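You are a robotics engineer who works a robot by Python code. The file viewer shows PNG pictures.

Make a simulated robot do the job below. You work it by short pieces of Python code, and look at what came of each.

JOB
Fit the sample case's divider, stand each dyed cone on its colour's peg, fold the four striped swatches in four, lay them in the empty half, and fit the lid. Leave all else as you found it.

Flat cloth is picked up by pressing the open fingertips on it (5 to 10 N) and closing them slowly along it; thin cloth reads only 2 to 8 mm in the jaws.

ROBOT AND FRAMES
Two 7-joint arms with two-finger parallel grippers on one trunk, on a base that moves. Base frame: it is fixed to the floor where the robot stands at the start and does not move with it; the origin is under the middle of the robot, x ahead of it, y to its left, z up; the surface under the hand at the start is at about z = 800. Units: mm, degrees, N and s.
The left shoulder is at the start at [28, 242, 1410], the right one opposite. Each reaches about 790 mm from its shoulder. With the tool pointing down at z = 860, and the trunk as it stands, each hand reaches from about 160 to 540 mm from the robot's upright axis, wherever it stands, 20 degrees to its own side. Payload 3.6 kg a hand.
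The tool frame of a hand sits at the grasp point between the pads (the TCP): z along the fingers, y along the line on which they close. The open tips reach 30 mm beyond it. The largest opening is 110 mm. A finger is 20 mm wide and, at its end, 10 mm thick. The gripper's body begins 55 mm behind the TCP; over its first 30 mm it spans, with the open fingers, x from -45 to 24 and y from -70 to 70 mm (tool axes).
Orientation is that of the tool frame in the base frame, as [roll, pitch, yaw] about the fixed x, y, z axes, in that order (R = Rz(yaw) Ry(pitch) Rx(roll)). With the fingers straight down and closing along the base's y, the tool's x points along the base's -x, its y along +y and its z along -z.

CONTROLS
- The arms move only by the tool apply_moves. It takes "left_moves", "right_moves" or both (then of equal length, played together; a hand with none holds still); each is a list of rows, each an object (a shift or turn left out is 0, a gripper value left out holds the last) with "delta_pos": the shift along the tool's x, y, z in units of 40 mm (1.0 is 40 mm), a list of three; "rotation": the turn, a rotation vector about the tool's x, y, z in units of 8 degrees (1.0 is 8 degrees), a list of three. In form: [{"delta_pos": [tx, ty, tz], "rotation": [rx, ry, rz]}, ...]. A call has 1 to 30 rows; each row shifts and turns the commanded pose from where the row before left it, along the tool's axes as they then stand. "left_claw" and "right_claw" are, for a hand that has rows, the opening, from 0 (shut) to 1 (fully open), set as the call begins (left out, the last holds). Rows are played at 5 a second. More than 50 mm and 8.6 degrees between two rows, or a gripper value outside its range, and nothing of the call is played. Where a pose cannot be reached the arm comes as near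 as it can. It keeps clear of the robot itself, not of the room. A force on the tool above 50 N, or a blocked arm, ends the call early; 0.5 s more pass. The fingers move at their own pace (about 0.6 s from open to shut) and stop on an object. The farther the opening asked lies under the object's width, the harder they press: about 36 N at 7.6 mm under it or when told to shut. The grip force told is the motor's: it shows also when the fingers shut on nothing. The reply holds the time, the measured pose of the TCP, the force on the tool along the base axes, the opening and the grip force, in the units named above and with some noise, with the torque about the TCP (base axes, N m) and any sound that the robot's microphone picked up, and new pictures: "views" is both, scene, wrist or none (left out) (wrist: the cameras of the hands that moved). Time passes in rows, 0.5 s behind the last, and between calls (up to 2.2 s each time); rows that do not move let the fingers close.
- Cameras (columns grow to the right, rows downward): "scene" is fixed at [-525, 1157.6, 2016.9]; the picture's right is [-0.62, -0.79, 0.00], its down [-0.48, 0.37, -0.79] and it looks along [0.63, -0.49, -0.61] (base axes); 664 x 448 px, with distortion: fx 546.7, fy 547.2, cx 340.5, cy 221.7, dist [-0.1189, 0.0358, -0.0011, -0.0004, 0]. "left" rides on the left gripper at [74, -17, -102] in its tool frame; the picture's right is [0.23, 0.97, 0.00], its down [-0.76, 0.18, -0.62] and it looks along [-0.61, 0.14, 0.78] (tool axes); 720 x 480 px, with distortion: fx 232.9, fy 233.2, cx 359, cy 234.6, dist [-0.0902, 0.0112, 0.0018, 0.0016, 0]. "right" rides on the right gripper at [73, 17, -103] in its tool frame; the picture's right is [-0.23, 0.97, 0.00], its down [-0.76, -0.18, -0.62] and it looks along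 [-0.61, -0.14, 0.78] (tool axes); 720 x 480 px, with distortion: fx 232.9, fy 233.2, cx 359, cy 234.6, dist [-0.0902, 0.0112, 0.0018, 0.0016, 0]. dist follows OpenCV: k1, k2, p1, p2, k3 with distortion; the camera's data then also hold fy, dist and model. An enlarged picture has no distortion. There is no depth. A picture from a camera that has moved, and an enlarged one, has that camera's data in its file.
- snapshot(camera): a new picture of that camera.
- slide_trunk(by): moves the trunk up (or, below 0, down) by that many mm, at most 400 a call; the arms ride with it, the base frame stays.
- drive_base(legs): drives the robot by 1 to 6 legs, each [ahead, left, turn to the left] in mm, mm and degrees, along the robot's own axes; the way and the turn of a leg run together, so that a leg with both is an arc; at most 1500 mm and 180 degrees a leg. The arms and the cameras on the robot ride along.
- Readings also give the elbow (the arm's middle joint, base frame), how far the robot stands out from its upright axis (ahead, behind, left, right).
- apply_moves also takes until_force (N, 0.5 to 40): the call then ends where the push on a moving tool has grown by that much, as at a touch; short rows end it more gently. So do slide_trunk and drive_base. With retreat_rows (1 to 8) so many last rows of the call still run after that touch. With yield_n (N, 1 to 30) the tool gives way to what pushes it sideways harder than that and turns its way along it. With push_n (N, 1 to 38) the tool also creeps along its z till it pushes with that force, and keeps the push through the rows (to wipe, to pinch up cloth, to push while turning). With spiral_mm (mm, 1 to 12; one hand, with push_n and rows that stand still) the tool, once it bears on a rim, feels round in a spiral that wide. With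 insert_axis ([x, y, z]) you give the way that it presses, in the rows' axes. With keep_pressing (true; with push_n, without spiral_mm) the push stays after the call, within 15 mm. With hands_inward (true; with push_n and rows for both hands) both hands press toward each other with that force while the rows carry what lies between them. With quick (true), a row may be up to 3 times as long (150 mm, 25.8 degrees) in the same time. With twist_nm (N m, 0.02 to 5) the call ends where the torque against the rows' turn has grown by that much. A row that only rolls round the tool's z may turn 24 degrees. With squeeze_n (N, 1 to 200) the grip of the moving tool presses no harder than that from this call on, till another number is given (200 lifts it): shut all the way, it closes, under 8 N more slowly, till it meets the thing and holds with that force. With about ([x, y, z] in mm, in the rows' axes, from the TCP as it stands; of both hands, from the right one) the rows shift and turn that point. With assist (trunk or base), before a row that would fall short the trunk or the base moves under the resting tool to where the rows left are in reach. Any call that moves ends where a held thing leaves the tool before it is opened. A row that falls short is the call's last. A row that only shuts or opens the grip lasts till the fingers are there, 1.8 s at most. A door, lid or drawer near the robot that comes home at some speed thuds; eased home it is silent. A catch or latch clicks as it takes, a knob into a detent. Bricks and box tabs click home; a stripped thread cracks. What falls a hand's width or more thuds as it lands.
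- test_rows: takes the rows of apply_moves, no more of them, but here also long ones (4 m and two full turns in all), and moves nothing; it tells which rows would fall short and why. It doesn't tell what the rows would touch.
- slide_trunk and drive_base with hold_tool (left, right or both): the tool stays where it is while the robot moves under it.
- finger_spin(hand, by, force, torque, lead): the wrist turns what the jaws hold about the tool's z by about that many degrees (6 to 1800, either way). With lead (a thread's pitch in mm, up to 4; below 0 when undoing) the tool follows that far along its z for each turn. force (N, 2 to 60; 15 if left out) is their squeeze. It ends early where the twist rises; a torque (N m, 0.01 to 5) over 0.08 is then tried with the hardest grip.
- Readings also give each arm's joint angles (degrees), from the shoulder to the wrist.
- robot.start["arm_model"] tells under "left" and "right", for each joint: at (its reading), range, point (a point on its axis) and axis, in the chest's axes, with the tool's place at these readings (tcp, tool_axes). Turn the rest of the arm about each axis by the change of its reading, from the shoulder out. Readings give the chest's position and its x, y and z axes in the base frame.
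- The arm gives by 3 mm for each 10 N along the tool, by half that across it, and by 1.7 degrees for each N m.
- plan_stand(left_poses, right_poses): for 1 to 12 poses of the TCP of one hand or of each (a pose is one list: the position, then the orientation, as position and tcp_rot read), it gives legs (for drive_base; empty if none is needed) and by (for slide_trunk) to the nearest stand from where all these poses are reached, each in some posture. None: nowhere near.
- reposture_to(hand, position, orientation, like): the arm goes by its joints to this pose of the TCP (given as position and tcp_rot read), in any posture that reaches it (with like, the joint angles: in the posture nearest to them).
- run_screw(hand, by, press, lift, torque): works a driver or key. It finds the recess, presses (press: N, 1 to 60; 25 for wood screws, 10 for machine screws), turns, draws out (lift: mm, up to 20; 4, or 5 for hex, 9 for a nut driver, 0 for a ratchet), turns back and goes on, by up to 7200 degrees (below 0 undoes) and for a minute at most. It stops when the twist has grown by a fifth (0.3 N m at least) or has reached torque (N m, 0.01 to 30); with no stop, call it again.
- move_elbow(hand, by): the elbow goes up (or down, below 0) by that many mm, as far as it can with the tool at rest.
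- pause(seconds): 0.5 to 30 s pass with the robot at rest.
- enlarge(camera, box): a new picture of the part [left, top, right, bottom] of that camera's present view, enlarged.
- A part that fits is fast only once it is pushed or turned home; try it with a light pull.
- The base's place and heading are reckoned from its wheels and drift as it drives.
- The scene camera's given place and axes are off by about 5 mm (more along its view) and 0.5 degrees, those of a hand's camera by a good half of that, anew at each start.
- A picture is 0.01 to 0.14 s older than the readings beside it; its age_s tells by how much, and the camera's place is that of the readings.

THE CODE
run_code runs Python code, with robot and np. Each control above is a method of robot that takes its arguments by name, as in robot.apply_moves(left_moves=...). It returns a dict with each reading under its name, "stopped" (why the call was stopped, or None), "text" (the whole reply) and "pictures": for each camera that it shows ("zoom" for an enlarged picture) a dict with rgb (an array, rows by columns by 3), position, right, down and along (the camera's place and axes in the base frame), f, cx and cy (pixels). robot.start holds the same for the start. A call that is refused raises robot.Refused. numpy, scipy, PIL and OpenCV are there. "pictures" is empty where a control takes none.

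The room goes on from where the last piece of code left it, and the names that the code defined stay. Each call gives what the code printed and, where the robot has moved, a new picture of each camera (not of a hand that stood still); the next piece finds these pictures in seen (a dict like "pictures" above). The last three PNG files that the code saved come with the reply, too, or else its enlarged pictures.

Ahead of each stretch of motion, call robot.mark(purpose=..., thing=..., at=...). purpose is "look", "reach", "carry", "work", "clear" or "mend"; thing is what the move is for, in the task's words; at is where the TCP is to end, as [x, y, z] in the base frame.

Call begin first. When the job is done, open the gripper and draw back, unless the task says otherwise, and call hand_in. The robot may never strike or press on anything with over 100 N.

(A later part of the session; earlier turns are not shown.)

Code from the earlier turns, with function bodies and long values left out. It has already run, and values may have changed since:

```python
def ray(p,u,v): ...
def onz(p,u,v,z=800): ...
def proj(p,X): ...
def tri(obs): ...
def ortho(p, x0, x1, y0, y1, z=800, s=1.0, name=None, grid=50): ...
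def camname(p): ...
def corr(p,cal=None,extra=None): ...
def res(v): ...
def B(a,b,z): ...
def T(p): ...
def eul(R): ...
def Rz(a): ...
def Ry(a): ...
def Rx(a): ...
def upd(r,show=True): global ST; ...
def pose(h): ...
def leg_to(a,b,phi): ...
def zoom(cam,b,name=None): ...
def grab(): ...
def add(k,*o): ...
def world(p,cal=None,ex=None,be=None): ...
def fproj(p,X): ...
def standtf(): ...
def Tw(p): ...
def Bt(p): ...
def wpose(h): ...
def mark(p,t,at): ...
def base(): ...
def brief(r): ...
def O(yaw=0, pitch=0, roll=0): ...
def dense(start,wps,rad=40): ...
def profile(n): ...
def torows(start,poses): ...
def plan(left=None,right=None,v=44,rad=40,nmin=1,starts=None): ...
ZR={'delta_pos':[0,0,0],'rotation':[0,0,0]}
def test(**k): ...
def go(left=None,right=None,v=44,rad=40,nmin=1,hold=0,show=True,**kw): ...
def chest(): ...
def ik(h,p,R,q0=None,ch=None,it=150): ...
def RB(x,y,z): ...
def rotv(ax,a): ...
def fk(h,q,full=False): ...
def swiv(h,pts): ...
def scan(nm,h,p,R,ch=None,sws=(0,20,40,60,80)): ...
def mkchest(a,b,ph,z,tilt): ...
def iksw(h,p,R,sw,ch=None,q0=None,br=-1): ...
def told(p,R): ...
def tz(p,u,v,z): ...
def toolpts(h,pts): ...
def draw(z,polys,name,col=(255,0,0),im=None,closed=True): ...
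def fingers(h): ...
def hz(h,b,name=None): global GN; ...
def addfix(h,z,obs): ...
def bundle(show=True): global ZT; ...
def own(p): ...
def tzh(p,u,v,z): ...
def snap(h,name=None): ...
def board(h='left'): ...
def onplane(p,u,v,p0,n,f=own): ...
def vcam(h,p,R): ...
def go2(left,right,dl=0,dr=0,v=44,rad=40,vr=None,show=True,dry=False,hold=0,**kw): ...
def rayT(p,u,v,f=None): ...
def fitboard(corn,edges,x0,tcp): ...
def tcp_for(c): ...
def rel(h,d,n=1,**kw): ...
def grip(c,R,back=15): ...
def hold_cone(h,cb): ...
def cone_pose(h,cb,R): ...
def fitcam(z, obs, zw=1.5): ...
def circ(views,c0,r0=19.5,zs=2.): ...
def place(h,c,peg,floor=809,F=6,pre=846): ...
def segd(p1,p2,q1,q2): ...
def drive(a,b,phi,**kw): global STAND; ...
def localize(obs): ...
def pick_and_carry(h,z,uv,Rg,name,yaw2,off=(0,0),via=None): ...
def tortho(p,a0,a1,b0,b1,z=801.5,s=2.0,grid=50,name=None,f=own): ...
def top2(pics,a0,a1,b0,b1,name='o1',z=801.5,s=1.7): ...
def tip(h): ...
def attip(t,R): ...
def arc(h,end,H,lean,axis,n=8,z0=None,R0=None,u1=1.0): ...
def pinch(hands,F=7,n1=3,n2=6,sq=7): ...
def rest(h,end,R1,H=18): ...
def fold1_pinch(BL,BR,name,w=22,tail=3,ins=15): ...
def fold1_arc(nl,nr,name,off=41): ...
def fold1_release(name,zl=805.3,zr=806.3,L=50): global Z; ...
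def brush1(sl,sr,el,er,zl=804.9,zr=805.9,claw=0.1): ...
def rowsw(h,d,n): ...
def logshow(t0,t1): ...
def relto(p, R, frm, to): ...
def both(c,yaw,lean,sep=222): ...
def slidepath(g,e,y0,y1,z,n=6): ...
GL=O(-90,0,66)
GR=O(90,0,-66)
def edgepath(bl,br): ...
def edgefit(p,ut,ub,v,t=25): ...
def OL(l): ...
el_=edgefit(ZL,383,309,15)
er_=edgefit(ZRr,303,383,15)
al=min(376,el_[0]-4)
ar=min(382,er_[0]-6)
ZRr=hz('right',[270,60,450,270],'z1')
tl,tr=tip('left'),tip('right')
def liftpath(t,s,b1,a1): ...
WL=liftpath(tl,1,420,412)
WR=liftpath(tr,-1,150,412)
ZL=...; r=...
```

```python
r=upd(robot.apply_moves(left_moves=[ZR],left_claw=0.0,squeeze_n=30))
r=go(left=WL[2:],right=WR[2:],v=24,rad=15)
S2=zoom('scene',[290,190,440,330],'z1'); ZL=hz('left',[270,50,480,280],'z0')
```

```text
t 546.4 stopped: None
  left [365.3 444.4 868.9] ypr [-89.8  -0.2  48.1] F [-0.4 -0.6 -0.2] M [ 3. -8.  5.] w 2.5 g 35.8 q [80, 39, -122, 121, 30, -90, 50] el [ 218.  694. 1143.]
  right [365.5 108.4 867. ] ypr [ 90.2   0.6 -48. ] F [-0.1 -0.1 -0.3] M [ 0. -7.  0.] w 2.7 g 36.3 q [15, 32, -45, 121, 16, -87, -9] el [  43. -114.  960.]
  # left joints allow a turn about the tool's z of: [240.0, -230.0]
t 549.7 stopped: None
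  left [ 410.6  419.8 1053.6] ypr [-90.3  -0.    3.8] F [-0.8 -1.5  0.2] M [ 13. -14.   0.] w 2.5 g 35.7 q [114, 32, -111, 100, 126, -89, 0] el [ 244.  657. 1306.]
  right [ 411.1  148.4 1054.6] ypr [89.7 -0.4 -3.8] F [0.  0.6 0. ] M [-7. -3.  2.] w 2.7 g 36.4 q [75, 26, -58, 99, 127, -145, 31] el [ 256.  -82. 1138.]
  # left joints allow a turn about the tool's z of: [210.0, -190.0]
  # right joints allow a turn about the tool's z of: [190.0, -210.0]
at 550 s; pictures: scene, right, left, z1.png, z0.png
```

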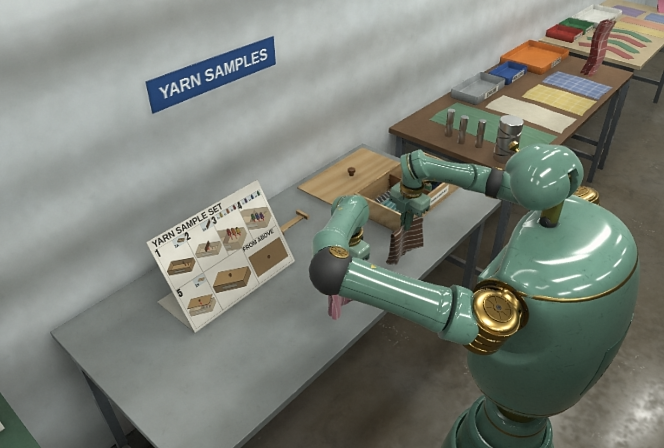

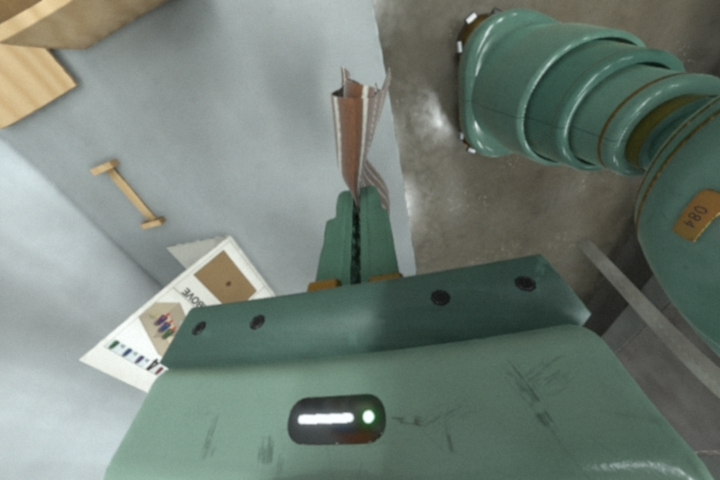

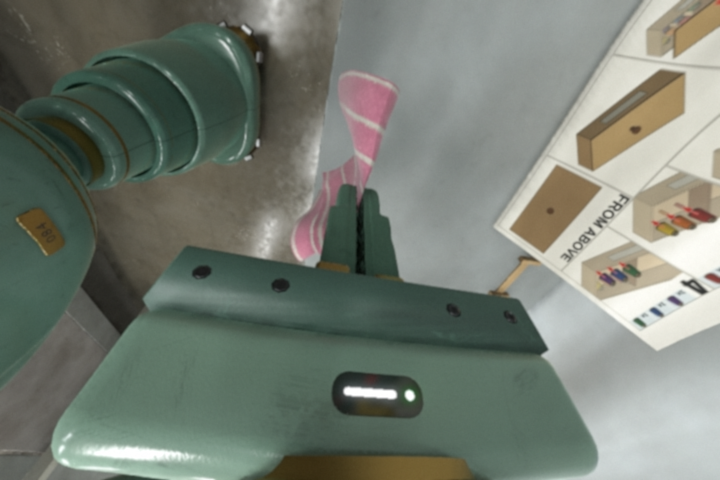

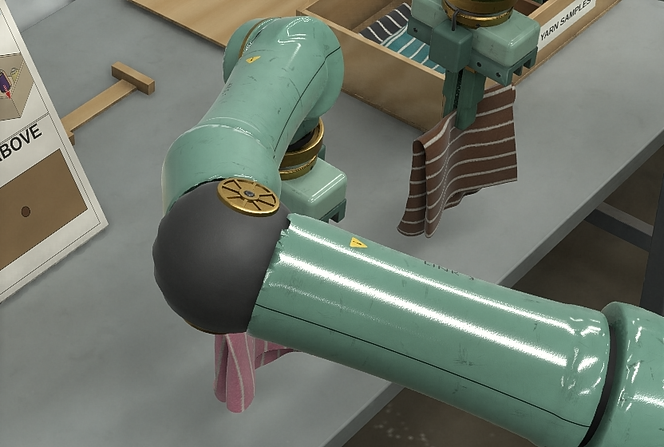

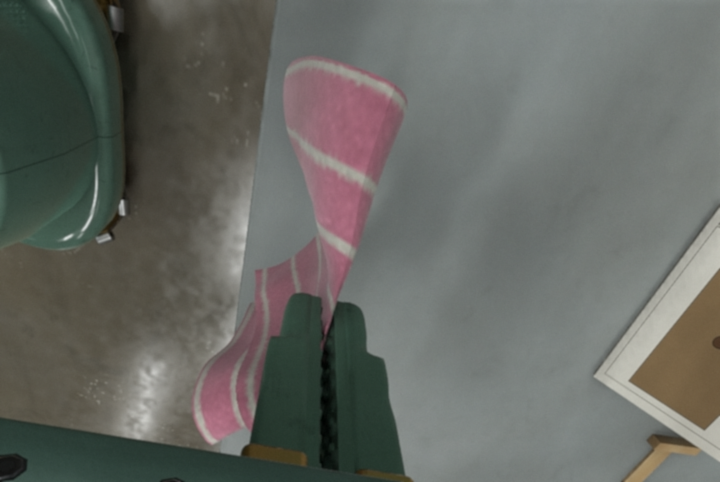

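```python
mark('carry','pink and brown swatches',(670,-20,1054))
r=drive(175,-162,0)
ZL=hz('left',[225,110,555,330],'z0'); ZRr=hz('right',[190,60,505,270],'z1')
```

```text
t 554.2 stopped: None
  left [ 663.3   -6.9 1053.7] ypr [-90.3  -0.    3.8] F [-0.6 -1.3  0.3] M [ 11. -14.   0.] w 2.5 g 36.0 q [114, 32, -111, 100, 126, -89, 0] el [ 497.  230. 1306.]
  right [ 663.7 -278.7 1054.6] ypr [89.7 -0.3 -3.9] F [0.  0.  0.2] M [ 4. -6.  2.] w 2.7 g 35.8 q [75, 26, -58, 99, 127, -145, 31] el [ 509. -509. 1138.]
base (array([ 166.6, -152.7]), np.float64(0.56))
at 556 s; pictures: scene, right, left, z0.png, z1.png
```

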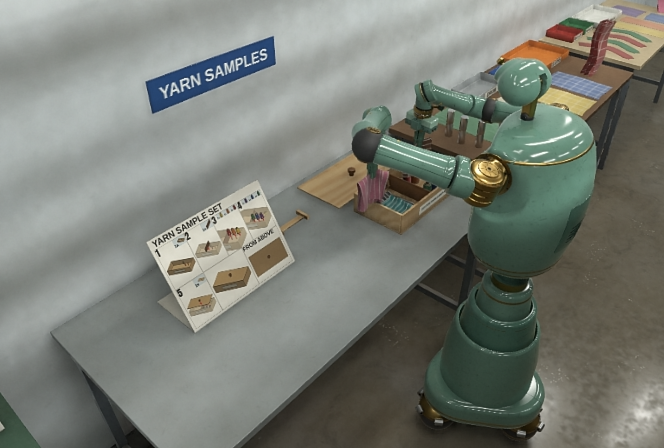

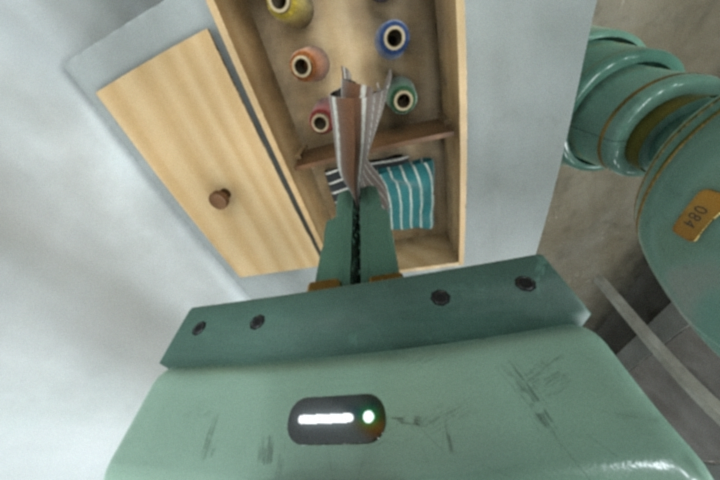

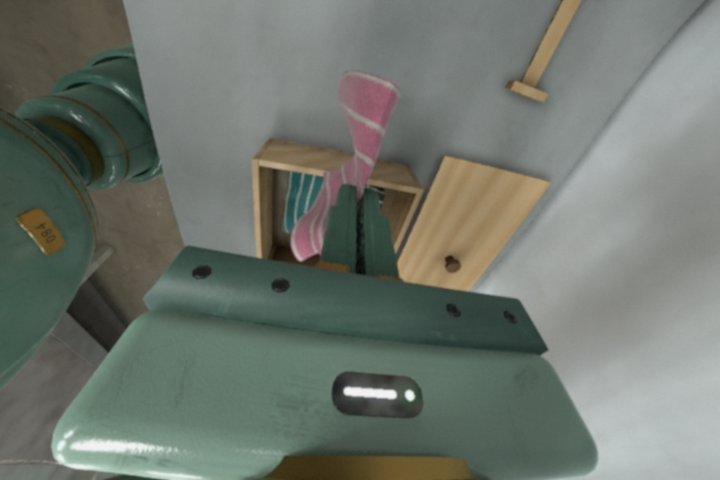

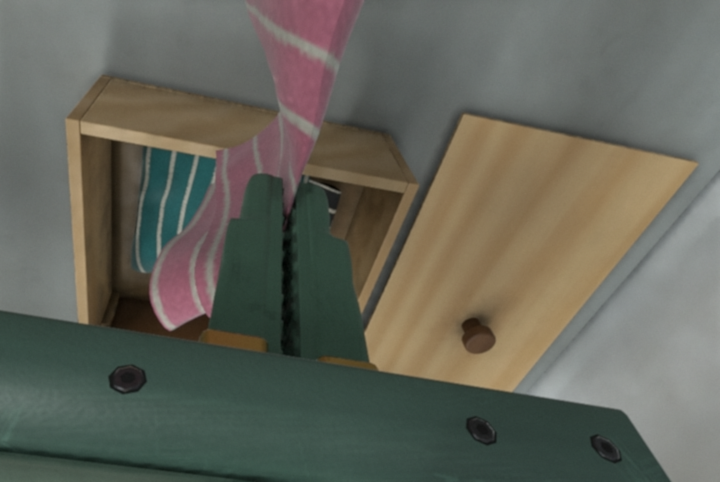

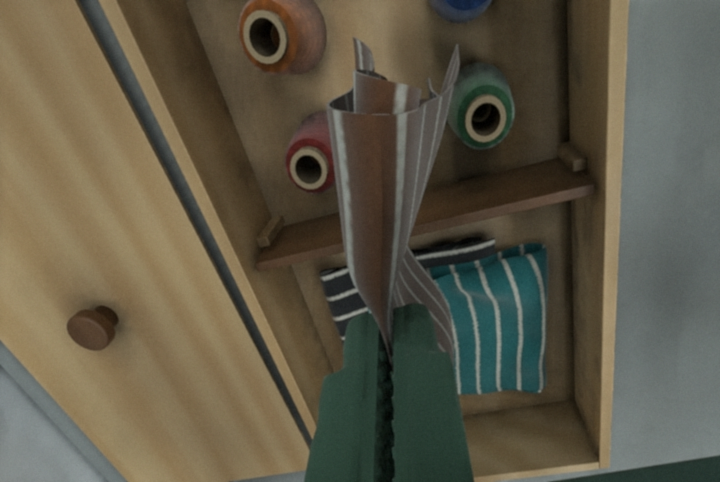

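```python
localize([(ZL,'case top FL',66,119),(ZL,'case bot FL',104,76),(ZL,'case top BL',419,183),(ZL,'lid FL',464,113),(ZL,'lid BL',698,163),(ZL,'knob',479,339),(ZRr,'case top FL',610,469),(ZRr,'knob',90,330)])
print(tip('left'),tip('right'))
S2=zoom('scene',[340,145,440,225],'z1')
print('teal',tzh(ZRr,547,246,822),tzh(ZRr,541,392,822))
```

```text
base err change [-2.9  -2.75 -0.55] res [ 0.4  0.1  0.2 -0.8  0.4 -0.5  0.  -1.3 -0.9 -2.3  0.2  1.6 -0.5 -4.3
  0.1 -5.4] (array([ 163.25, -154.79]), np.float64(0.01))
[ 663.3  -13.8 1023.8] [ 661.1 -285.5 1024.7]
teal [ 585.4 -216.1  822. ] [596.1 -87.8 822. ]
at 556 s; pictures: z1.png
```

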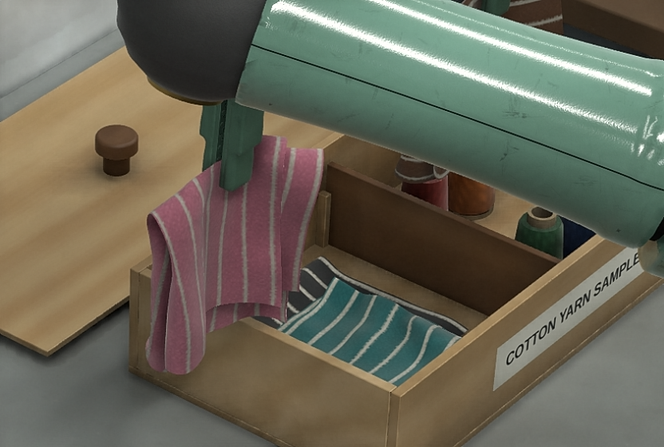

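```python
bc=-160
WL=[attip((614,bc,1022),OL(0)),attip((604,bc,952),OL(-2)),attip((609,bc,937),OL(-5)),attip((644,bc,926),OL(-8))]
WL2=[attip((668,bc,905),OL(-7)),attip((696,bc,873),OL(-5)),attip((724,bc,841),OL(-1))]
WR=[attip((690,-345,1020),O(90,0,0))]
if go2(WL+WL2,WR,dl=0,dry=True,v=22,vr=30,rad=10):
    mark('carry','pink swatch',WL2[-1][0])
    r=go2(WL,WR,dl=0,v=22,vr=30,rad=10)
    ZL=hz('left',[230,60,500,280],'z0'); S2=zoom('scene',[355,165,435,225],'z1')
```

```text
20 every row is in reach
t 559.1 stopped: None
  left [ 648.7 -161.2  955.6] ypr [-90.3   0.1  -8.1] F [-0.8 -2.2  0.6] M [ 20. -17.  -6.] w 2.5 g 35.9 q [98, 4, -110, 73, 132, -89, 1] el [ 540.   81. 1231.]
  right [ 690.2 -345.5 1049.9] ypr [90.  -0.3  0. ] F [ 0.2  0.6 -0.2] M [-6. -4.  3.] w 2.7 g 35.9 q [77, 32, -60, 90, 127, -140, 15] el [ 494. -541. 1153.]
  # left joints allow a turn about the tool's z of: [190.0, -190.0]
  # right joints allow a turn about the tool's z of: [200.0, -200.0]
at 560 s; pictures: scene, right, left, z0.png, z1.png
```

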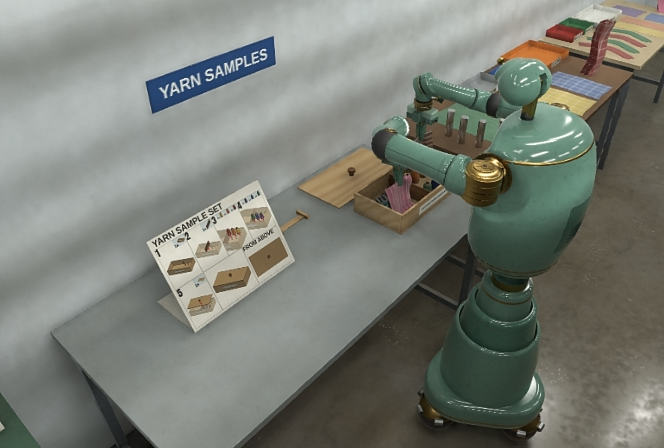

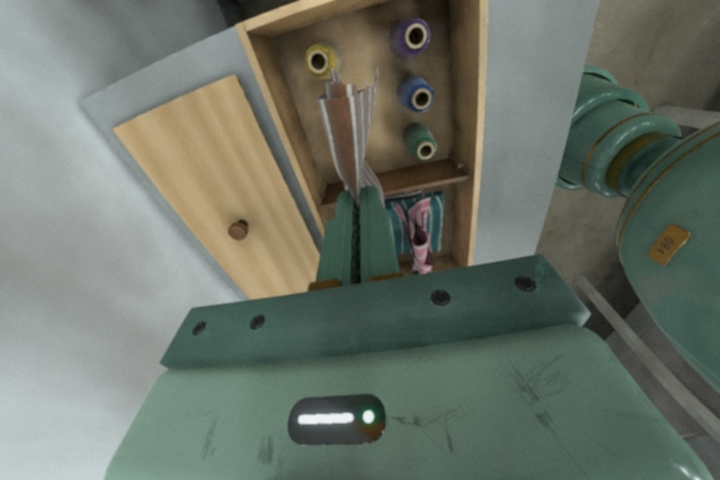

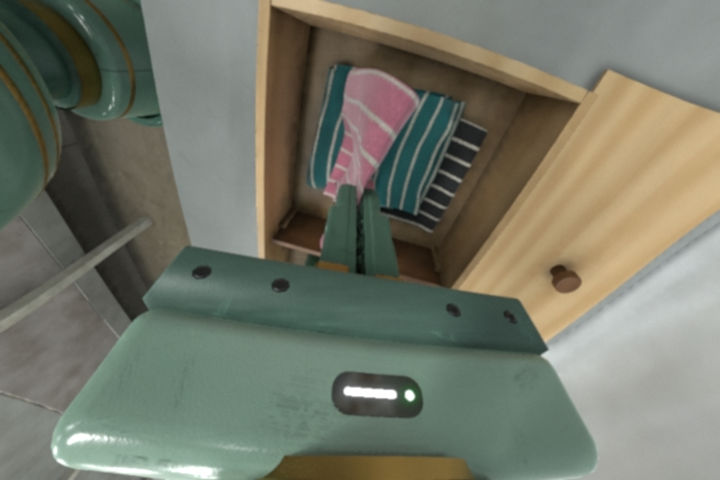

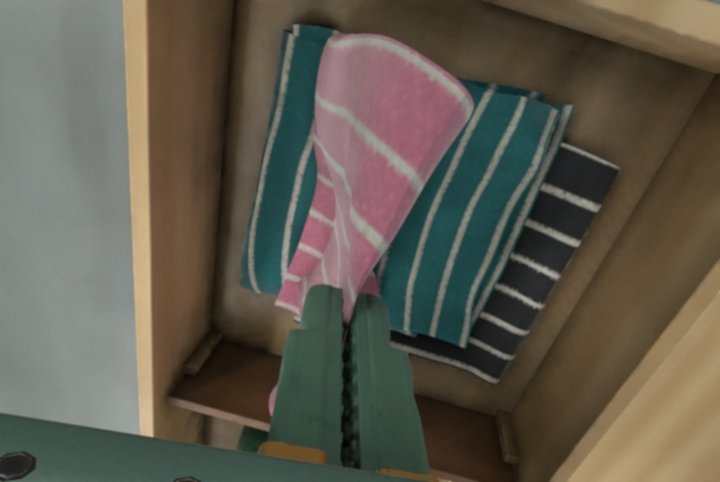

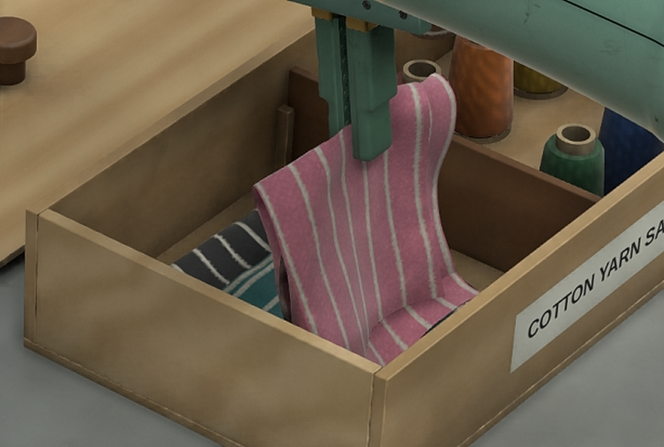

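```python
ZRr=hz('right',[365,175,485,285],'z1')
```

```text
at 560 s; pictures: z1.png
```

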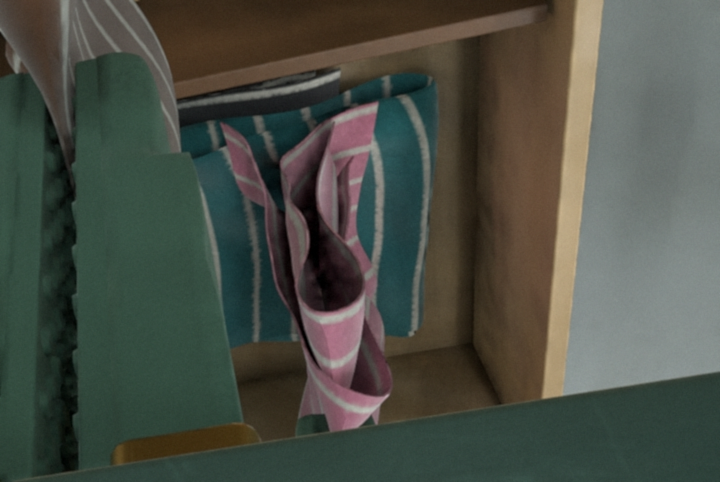

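```python
for z in (825,835,850,865): print(z,tzh(ZRr,222,123,z),tzh(ZRr,378,102,z),tzh(ZRr,283,158,z),tzh(ZRr,262,205,z))
Z2=hz('left',[330,160,410,230],'z0')
print(T(own(ZRr)['position']),T(own(ZL)['position']))
for z in (825,835,850,865):
    X=tzh(ZRr,222,123,z); print(z,fproj(own(Z2),B(*X)))
```

```text
825 [ 665.4 -218.8  825. ] [ 607.9 -214.6  825. ] [ 644.5 -197.9  825. ] [ 654.9 -177.4  825. ]
835 [ 665.7 -225.   835. ] [ 610. -221.  835.] [ 645.5 -204.8  835. ] [ 655.5 -184.9  835. ]
850 [ 666.2 -234.4  850. ] [ 613.2 -230.6  850. ] [ 647.  -215.1  850. ] [ 656.5 -196.2  850. ]
865 [ 666.7 -243.8  865. ] [ 616.3 -240.1  865. ] [ 648.4 -225.5  865. ] [ 657.5 -207.5  865. ]
[ 675.9 -420.5 1148. ] [ 646.6  -86.8 1059.3]
825 [393.8 322.2]
835 [380.8 383.8]
850 [360.6 480. ]
865 [339.3 581. ]
at 560 s; pictures: z0.png
```

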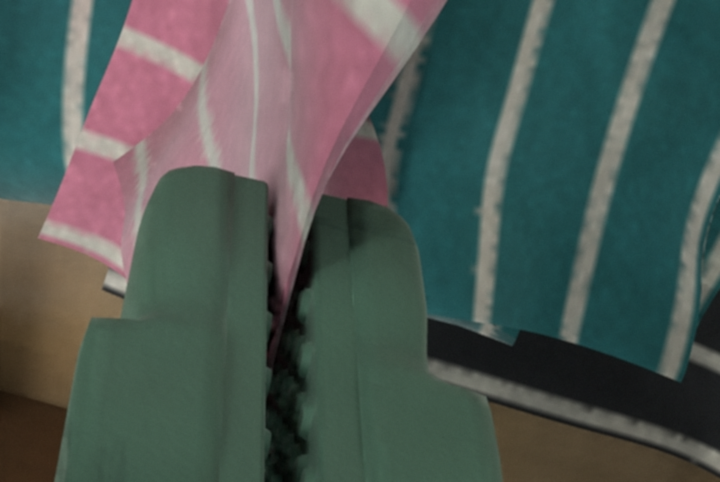

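```python
WL=[attip((656,bc,915),OL(-12)),attip((680,bc,908),OL(-12))]
if 'fall short' not in test(left=WL,v=12,rad=6):
    r=go(left=WL,v=12,rad=6)
    ZRr=hz('right',[355,175,475,285],'z1'); S2=zoom('scene',[355,165,435,225],'z0')
```

```text
5 rows: every row is in reach
t 561.0 stopped: None
  left [ 686.5 -159.   937.4] ypr [-89.9  -0.1 -11.7] F [-0.7 -1.9  0.6] M [ 18. -17.  -8.] w 2.5 g 36.2 q [93, -2, -108, 52, 137, -96, -9] el [ 537.   47. 1202.]
  right [ 690.2 -345.1 1050. ] ypr [90.  -0.3  0. ] F [-0.2  0.9  0.2] M [-12.  -6.   3.] w 2.7 g 35.8 q [77, 32, -60, 90, 127, -140, 15] el [ 494. -541. 1153.]
  # left joints allow a turn about the tool's z of: [180.0, -190.0]
at 561 s; pictures: scene, left, z1.png, z0.png
```

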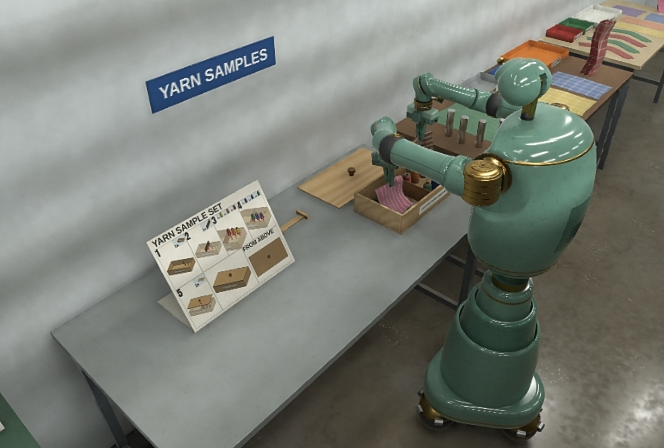

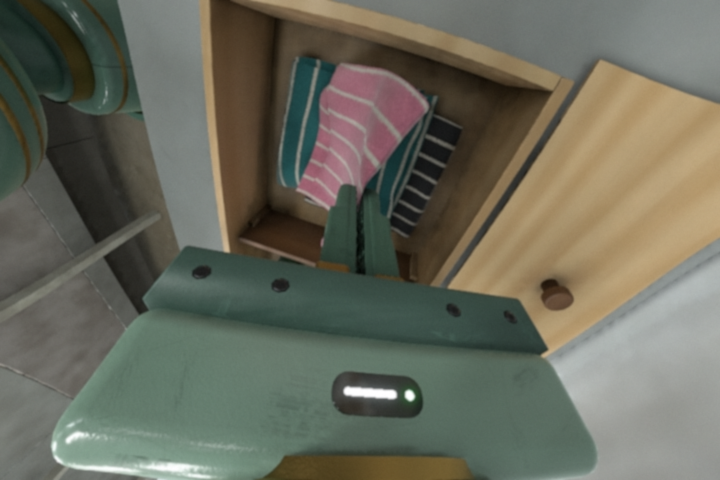

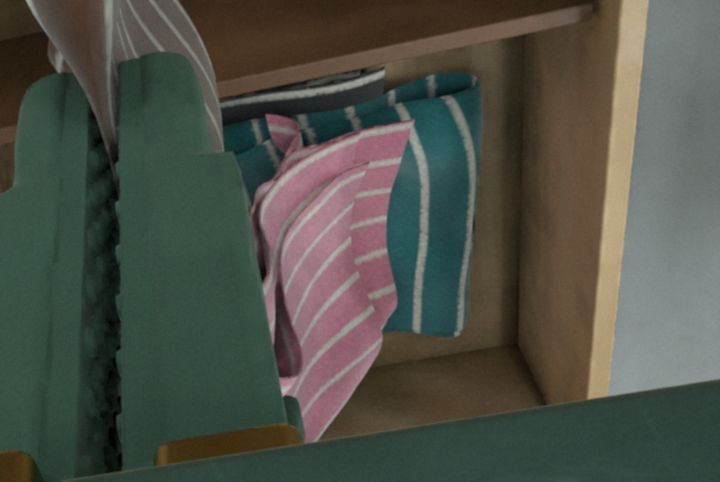

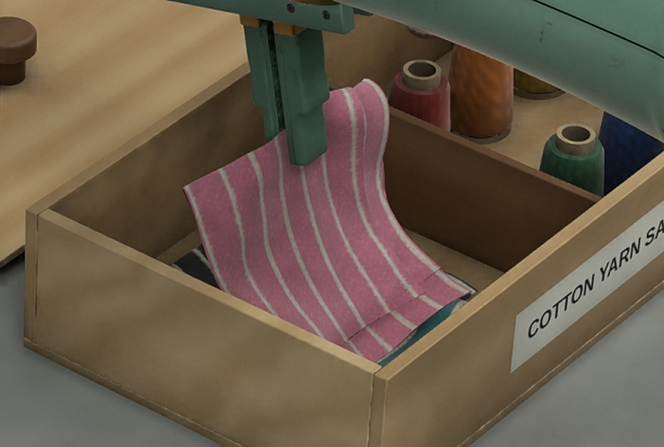

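```python
WL=[attip((655,bc,942),OL(-9)),attip((600,bc,950),OL(-7)),attip((588,bc,936),OL(-8)),attip((593,bc,919),OL(-10)),attip((630,bc,911),OL(-12)),attip((655,bc,902),OL(-11))]
if 'fall short' not in test(left=WL,v=14,rad=8):
    mark('mend','pink swatch',WL[-1][0])
    r=go(left=WL,v=14,rad=8)
    ZRr=hz('right',[355,175,475,285],'z1'); S2=zoom('scene',[355,165,435,225],'z0')
```

```text
17 rows: every row is in reach
t 565.0 stopped: None
  left [ 660.2 -160.4  931.3] ypr [-89.8  -0.1 -11.1] F [-0.5 -1.7  0.8] M [ 15. -15.  -6.] w 2.5 g 36.6 q [94, 2, -110, 64, 135, -91, -4] el [ 540.   65. 1209.]
  right [ 690.2 -345.3 1049.9] ypr [90.  -0.3  0. ] F [-0.1  0.2  0.2] M [-1. -8.  2.] w 2.7 g 36.3 q [77, 32, -60, 90, 127, -140, 15] el [ 494. -541. 1153.]
  # left joints allow a turn about the tool's z of: [180.0, -190.0]
at 565 s; pictures: scene, left, z1.png, z0.png
```

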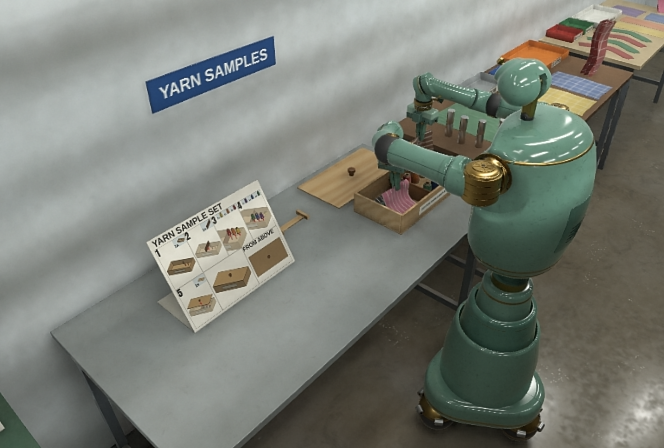

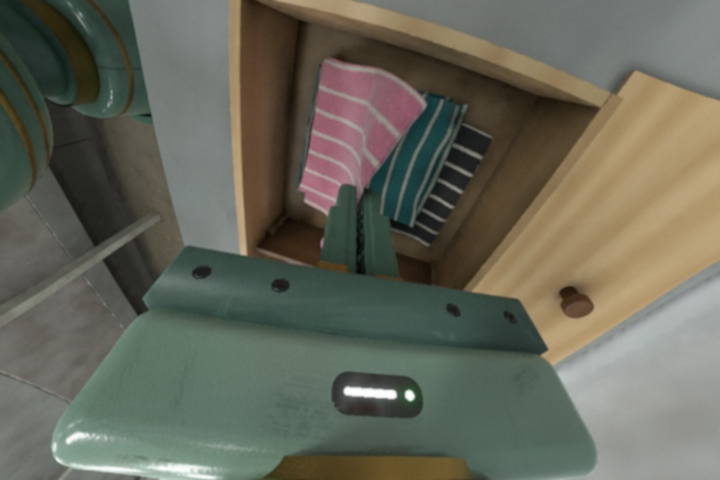

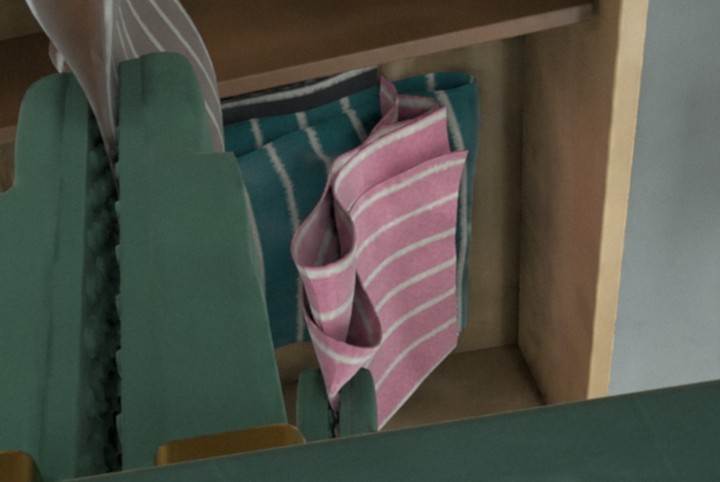

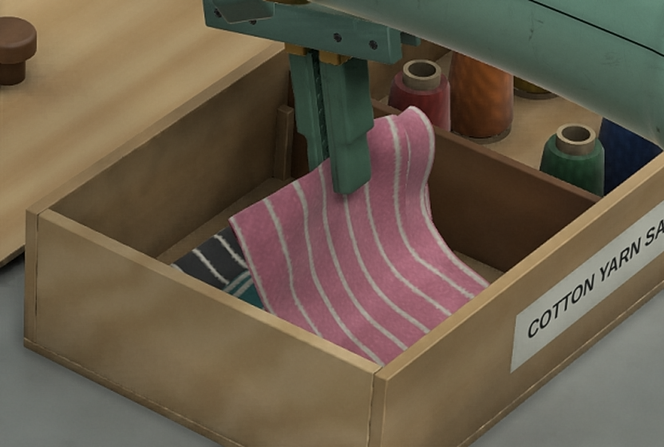

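```python
WL=[attip((692,bc,873),OL(-7)),attip((724,bc,840),OL(-2))]
mark('carry','pink swatch',WL[-1][0])
r=go(left=WL,v=14,rad=8)
ZL=hz('left',[190,50,470,280],'z0'); S2=zoom('scene',[355,165,435,225],'z1')
```

```text
t 567.6 stopped: None
  left [ 725.  -159.9  870.2] ypr [-89.9   0.1  -2.4] F [-0.7 -1.9  0.6] M [17. -9. -2.] w 2.5 g 36.0 q [84, -8, -110, 38, 123, -85, -19] el [ 525.   16. 1158.]
  right [ 690.3 -345.2 1049.9] ypr [90.  -0.3  0. ] F [-0.2  0.1  0.2] M [-1. -7.  2.] w 2.7 g 36.0 q [77, 32, -60, 90, 127, -140, 15] el [ 494. -541. 1153.]
  # left joints allow a turn about the tool's z of: [150.0, -200.0]
at 568 s; pictures: scene, left, z0.png, z1.png
```

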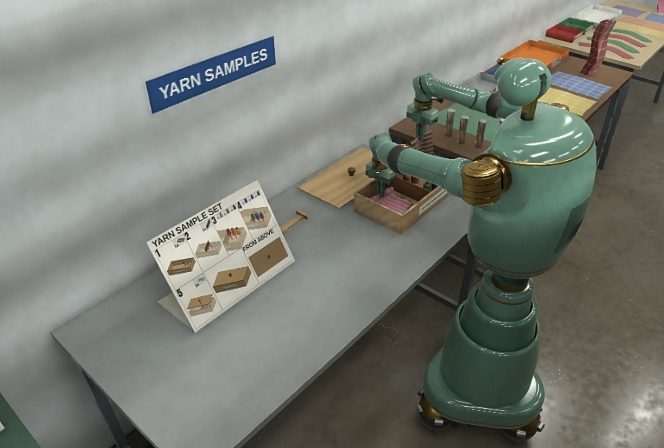

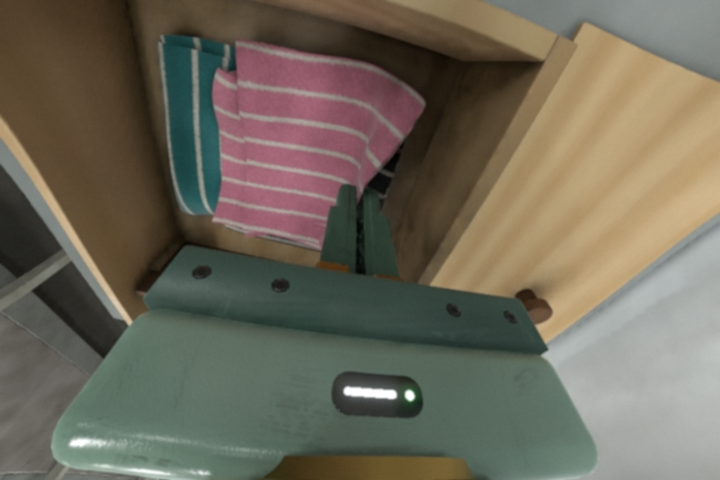

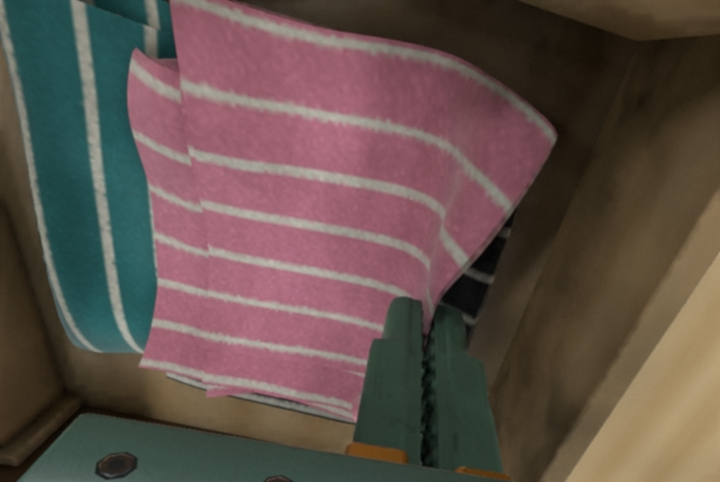

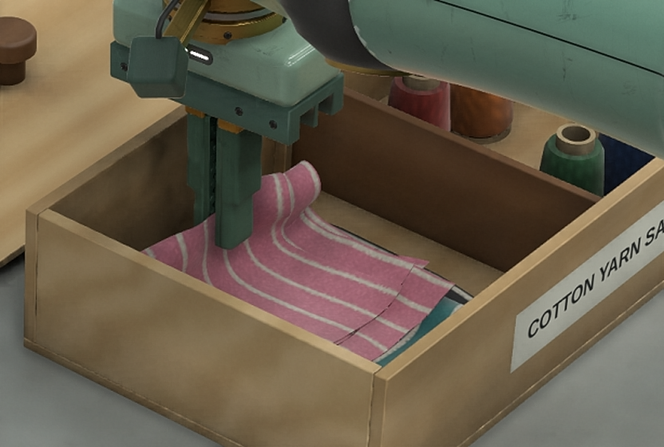

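```python
tl=tip('left'); mark('clear','pink swatch',(690,-100,965))
r=upd(robot.apply_moves(left_moves=[ZR],left_claw=16/110,squeeze_n=200),False)
WL=[attip(tl+[5,-6,-3],OL(-1)),attip((736,bc-16,835),OL(1)),attip((735,bc-16,865),OL(1)),attip((728,bc-10,905),OL(1)),attip((690,-120,935),OL(0))]
if 'fall short' not in test(left=WL,v=18,rad=6):
    r=go(left=WL,v=18,rad=6)
    ZL=hz('left',[220,90,490,280],'z0'); S2=zoom('scene',[355,165,435,225],'z1')
```

```text
11 rows: every row is in reach
t 571.0 stopped: None
  left [ 689.3 -118.9  965.5] ypr [-90.3  -0.2   0.3] F [-0.5 -1.7  0.3] M [17. -8. -2.] w 15.6 g 0.1 q [101, 10, -112, 76, 124, -84, -3] el [ 539.  114. 1246.]
  right [ 690.2 -345.4 1049.9] ypr [90.  -0.3  0. ] F [-0.1  0.3  0.1] M [-5. -7.  3.] w 2.7 g 36.0 q [77, 32, -60, 90, 127, -140, 15] el [ 494. -541. 1153.]
  # left joints allow a turn about the tool's z of: [180.0, -200.0]
at 571 s; pictures: scene, left, z0.png, z1.png
```

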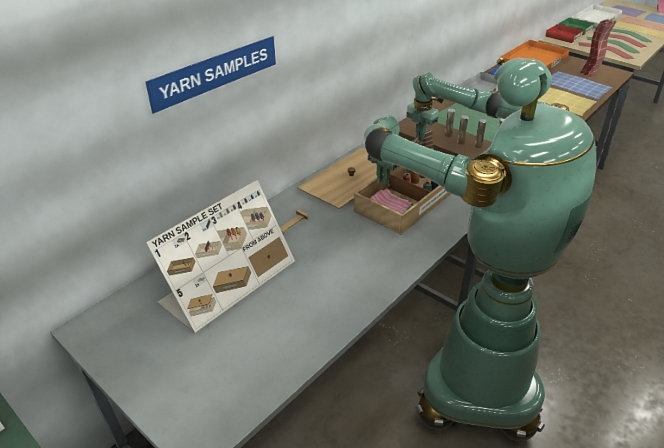

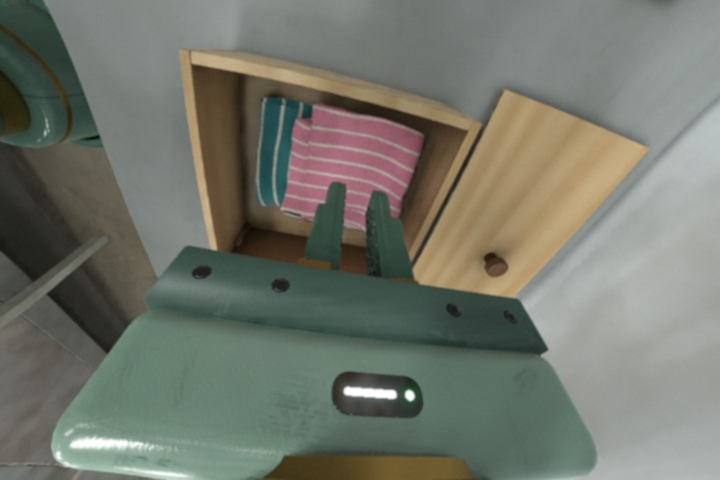

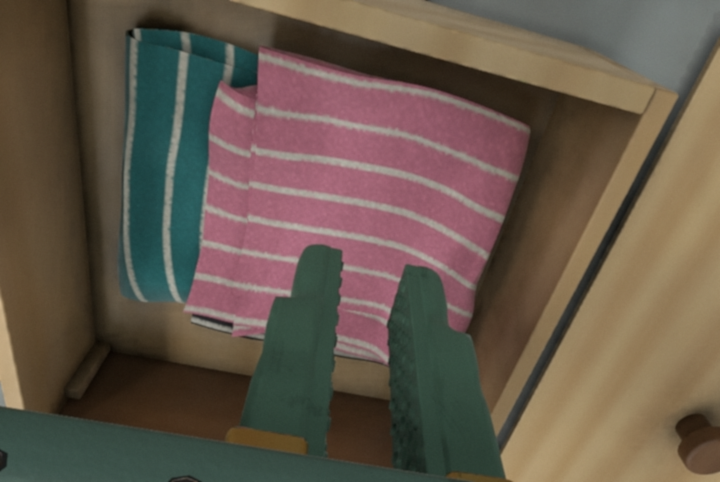

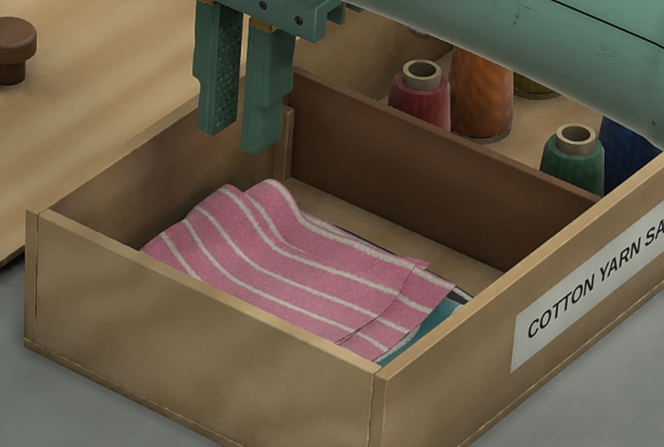

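```python
bc=-163
def OR_(l): return O(90,0,-l)
WR=[attip((735,bc,1024),OR_(3)),attip((746,bc,960),OR_(7)),attip((741,bc,940),OR_(10)),attip((705,bc,928),OR_(12)),attip((682,bc,918),OR_(11))]
WR2=[attip((647,bc,883),OR_(8)),attip((613,bc,848),OR_(3))]
WL=[attip((670,-5,945),O(-90,8))]
if go2(WL,WR+WR2,dr=1,dry=True,v=36,vr=22,rad=10):
    mark('carry','brown swatch',WR2[-1][0])
    r=go2(WL,WR,dr=1,v=36,vr=20,rad=10,left_claw=0.55)
    ZRr=hz('right',[230,60,500,280],'z0'); S2=zoom('scene',[355,165,435,225],'z1'); ZL=hz('left',[270,160,460,290],'z2')
```

```text
23 every row is in reach
t 575.4 stopped: None
  left [669.5  -1.7 974.3] ypr [-89.9  -8.    0.1] F [-0.7 -1.4  0.6] M [ 10. -12.  -1.] w 60.2 g 0.0 q [103, 35, -111, 94, 120, -77, -12] el [ 499.  242. 1250.]
  right [ 676.3 -163.1  946.4] ypr [ 89.9   0.4 -11. ] F [0.3 0.1 0.1] M [0. 2. 3.] w 2.7 g 35.9 q [66, 7, -66, 84, 89, -123, 17] el [ 501. -410. 1082.]
  # left joints allow a turn about the tool's z of: [170.0, -200.0]
  # right joints allow a turn about the tool's z of: [150.0, -180.0]
at 576 s; pictures: scene, right, left, z0.png, z1.png, z2.png
```

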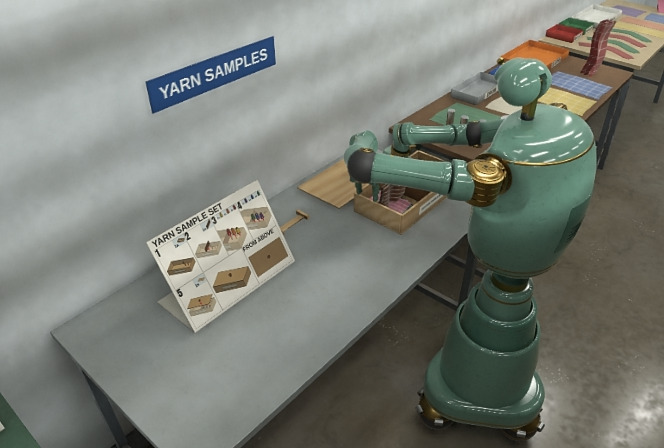

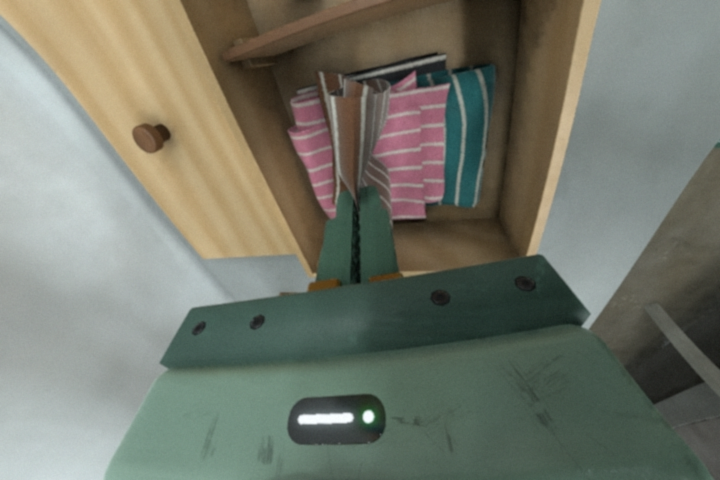

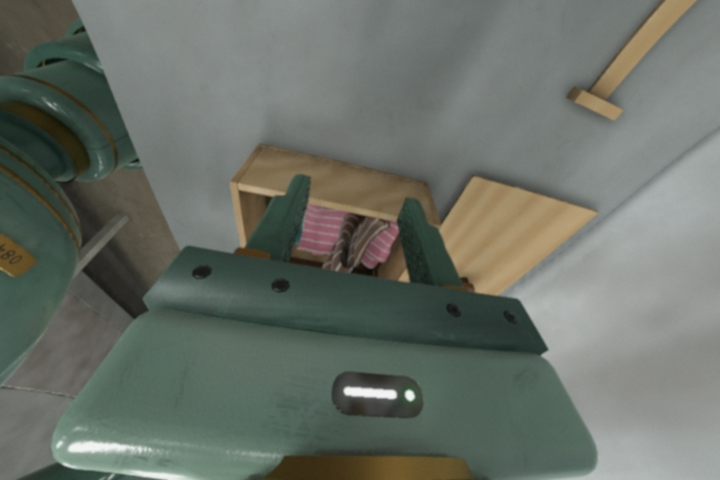

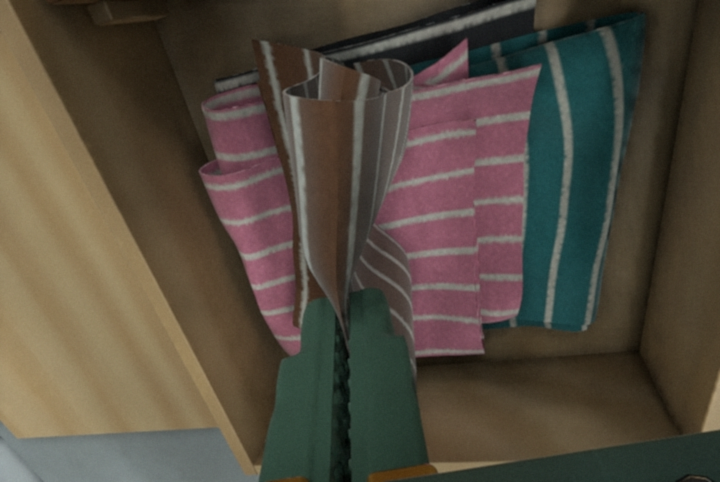

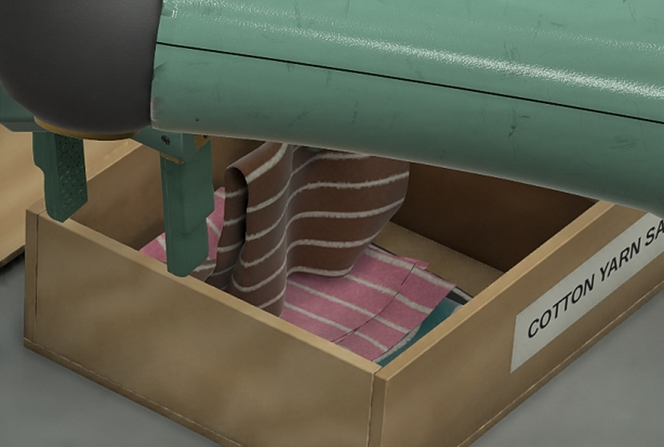

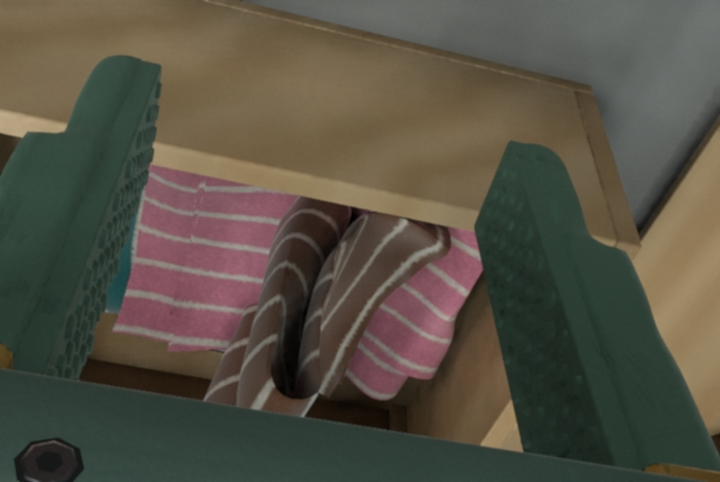

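```python
WR2=[attip((655,bc,903),OR_(10)),attip((628,bc,874),OR_(7)),attip((604,bc,843),OR_(2))]
if 'fall short' not in test(right=WR2,v=14,rad=8):
    r=go(right=WR2,v=14,rad=8)
    ZRr=hz('right',[170,50,450,280],'z0'); S2=zoom('scene',[355,165,435,225],'z1')
```

```text
10 rows: every row is in reach
t 578.2 stopped: None
  left [669.5  -1.9 974.4] ypr [-89.9  -8.    0.1] F [-0.9 -1.4  0.5] M [ 12. -13.  -1.] w 60.2 g 0.0 q [103, 35, -111, 94, 120, -77, -12] el [ 499.  242. 1250.]
  right [ 602.9 -163.2  873.5] ypr [89.9 -0.2 -2. ] F [ 0.1 -0.   0.3] M [ 3. -5.  4.] w 2.7 g 35.3 q [57, 10, -71, 89, 90, -120, 20] el [ 473. -425. 1040.]
  # right joints allow a turn about the tool's z of: [150.0, -190.0]
at 578 s; pictures: scene, right, z0.png, z1.png
```

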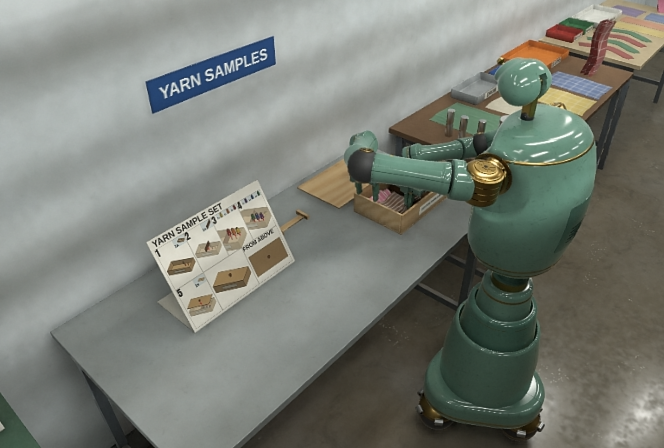

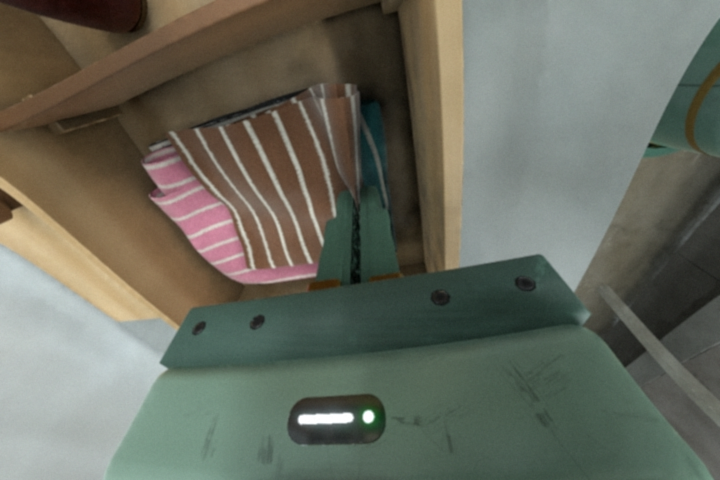

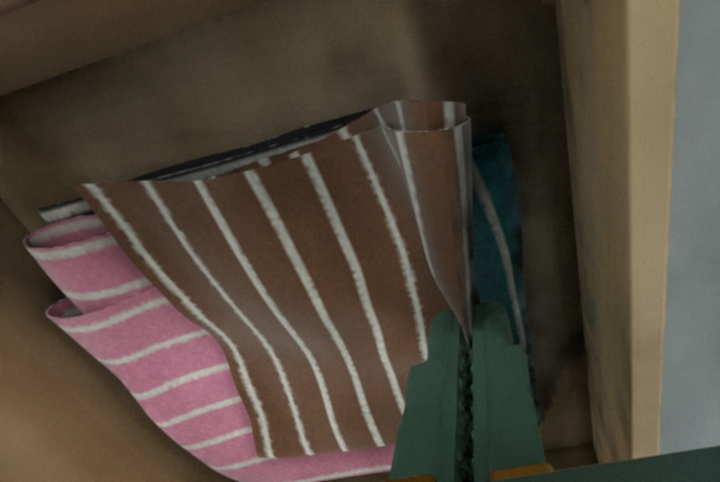

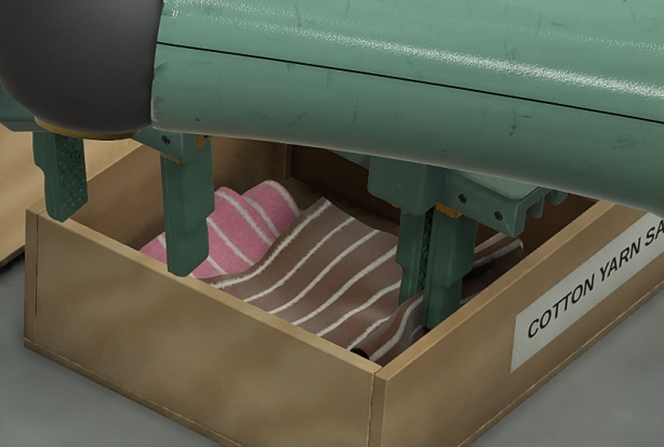

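```python
tr=tip('right'); mark('clear','brown swatch',(650,-200,965))
r=upd(robot.apply_moves(right_moves=[ZR],right_claw=16/110,squeeze_n=200),False)
WR=[attip(tr+[-4,0,-4],OR_(0)),attip((594,bc,837),OR_(0)),attip((595,bc,865),OR_(0)),attip((602,bc,905),OR_(0)),attip((650,-200,935),OR_(0))]
r=go(right=WR,v=18,rad=6)
ZRr=hz('right',[230,90,490,280],'z0'); S2=zoom('scene',[355,165,435,225],'z1')
```

```text
t 581.3 stopped: None
  left [669.6  -1.8 974.3] ypr [-89.9  -8.    0.1] F [-0.7 -1.4  0.4] M [ 10. -12.  -1.] w 60.2 g 0.0 q [103, 35, -111, 94, 120, -77, -12] el [ 499.  242. 1250.]
  right [ 649.6 -199.7  965.5] ypr [90.   0.  -0.2] F [-0.1  0.2  0.4] M [-2. -4.  2.] w 16.5 g 0.0 q [70, 14, -67, 88, 110, -130, 23] el [ 508. -447. 1101.]
  # right joints allow a turn about the tool's z of: [160.0, -210.0]
at 581 s; pictures: scene, right, z0.png, z1.png
```

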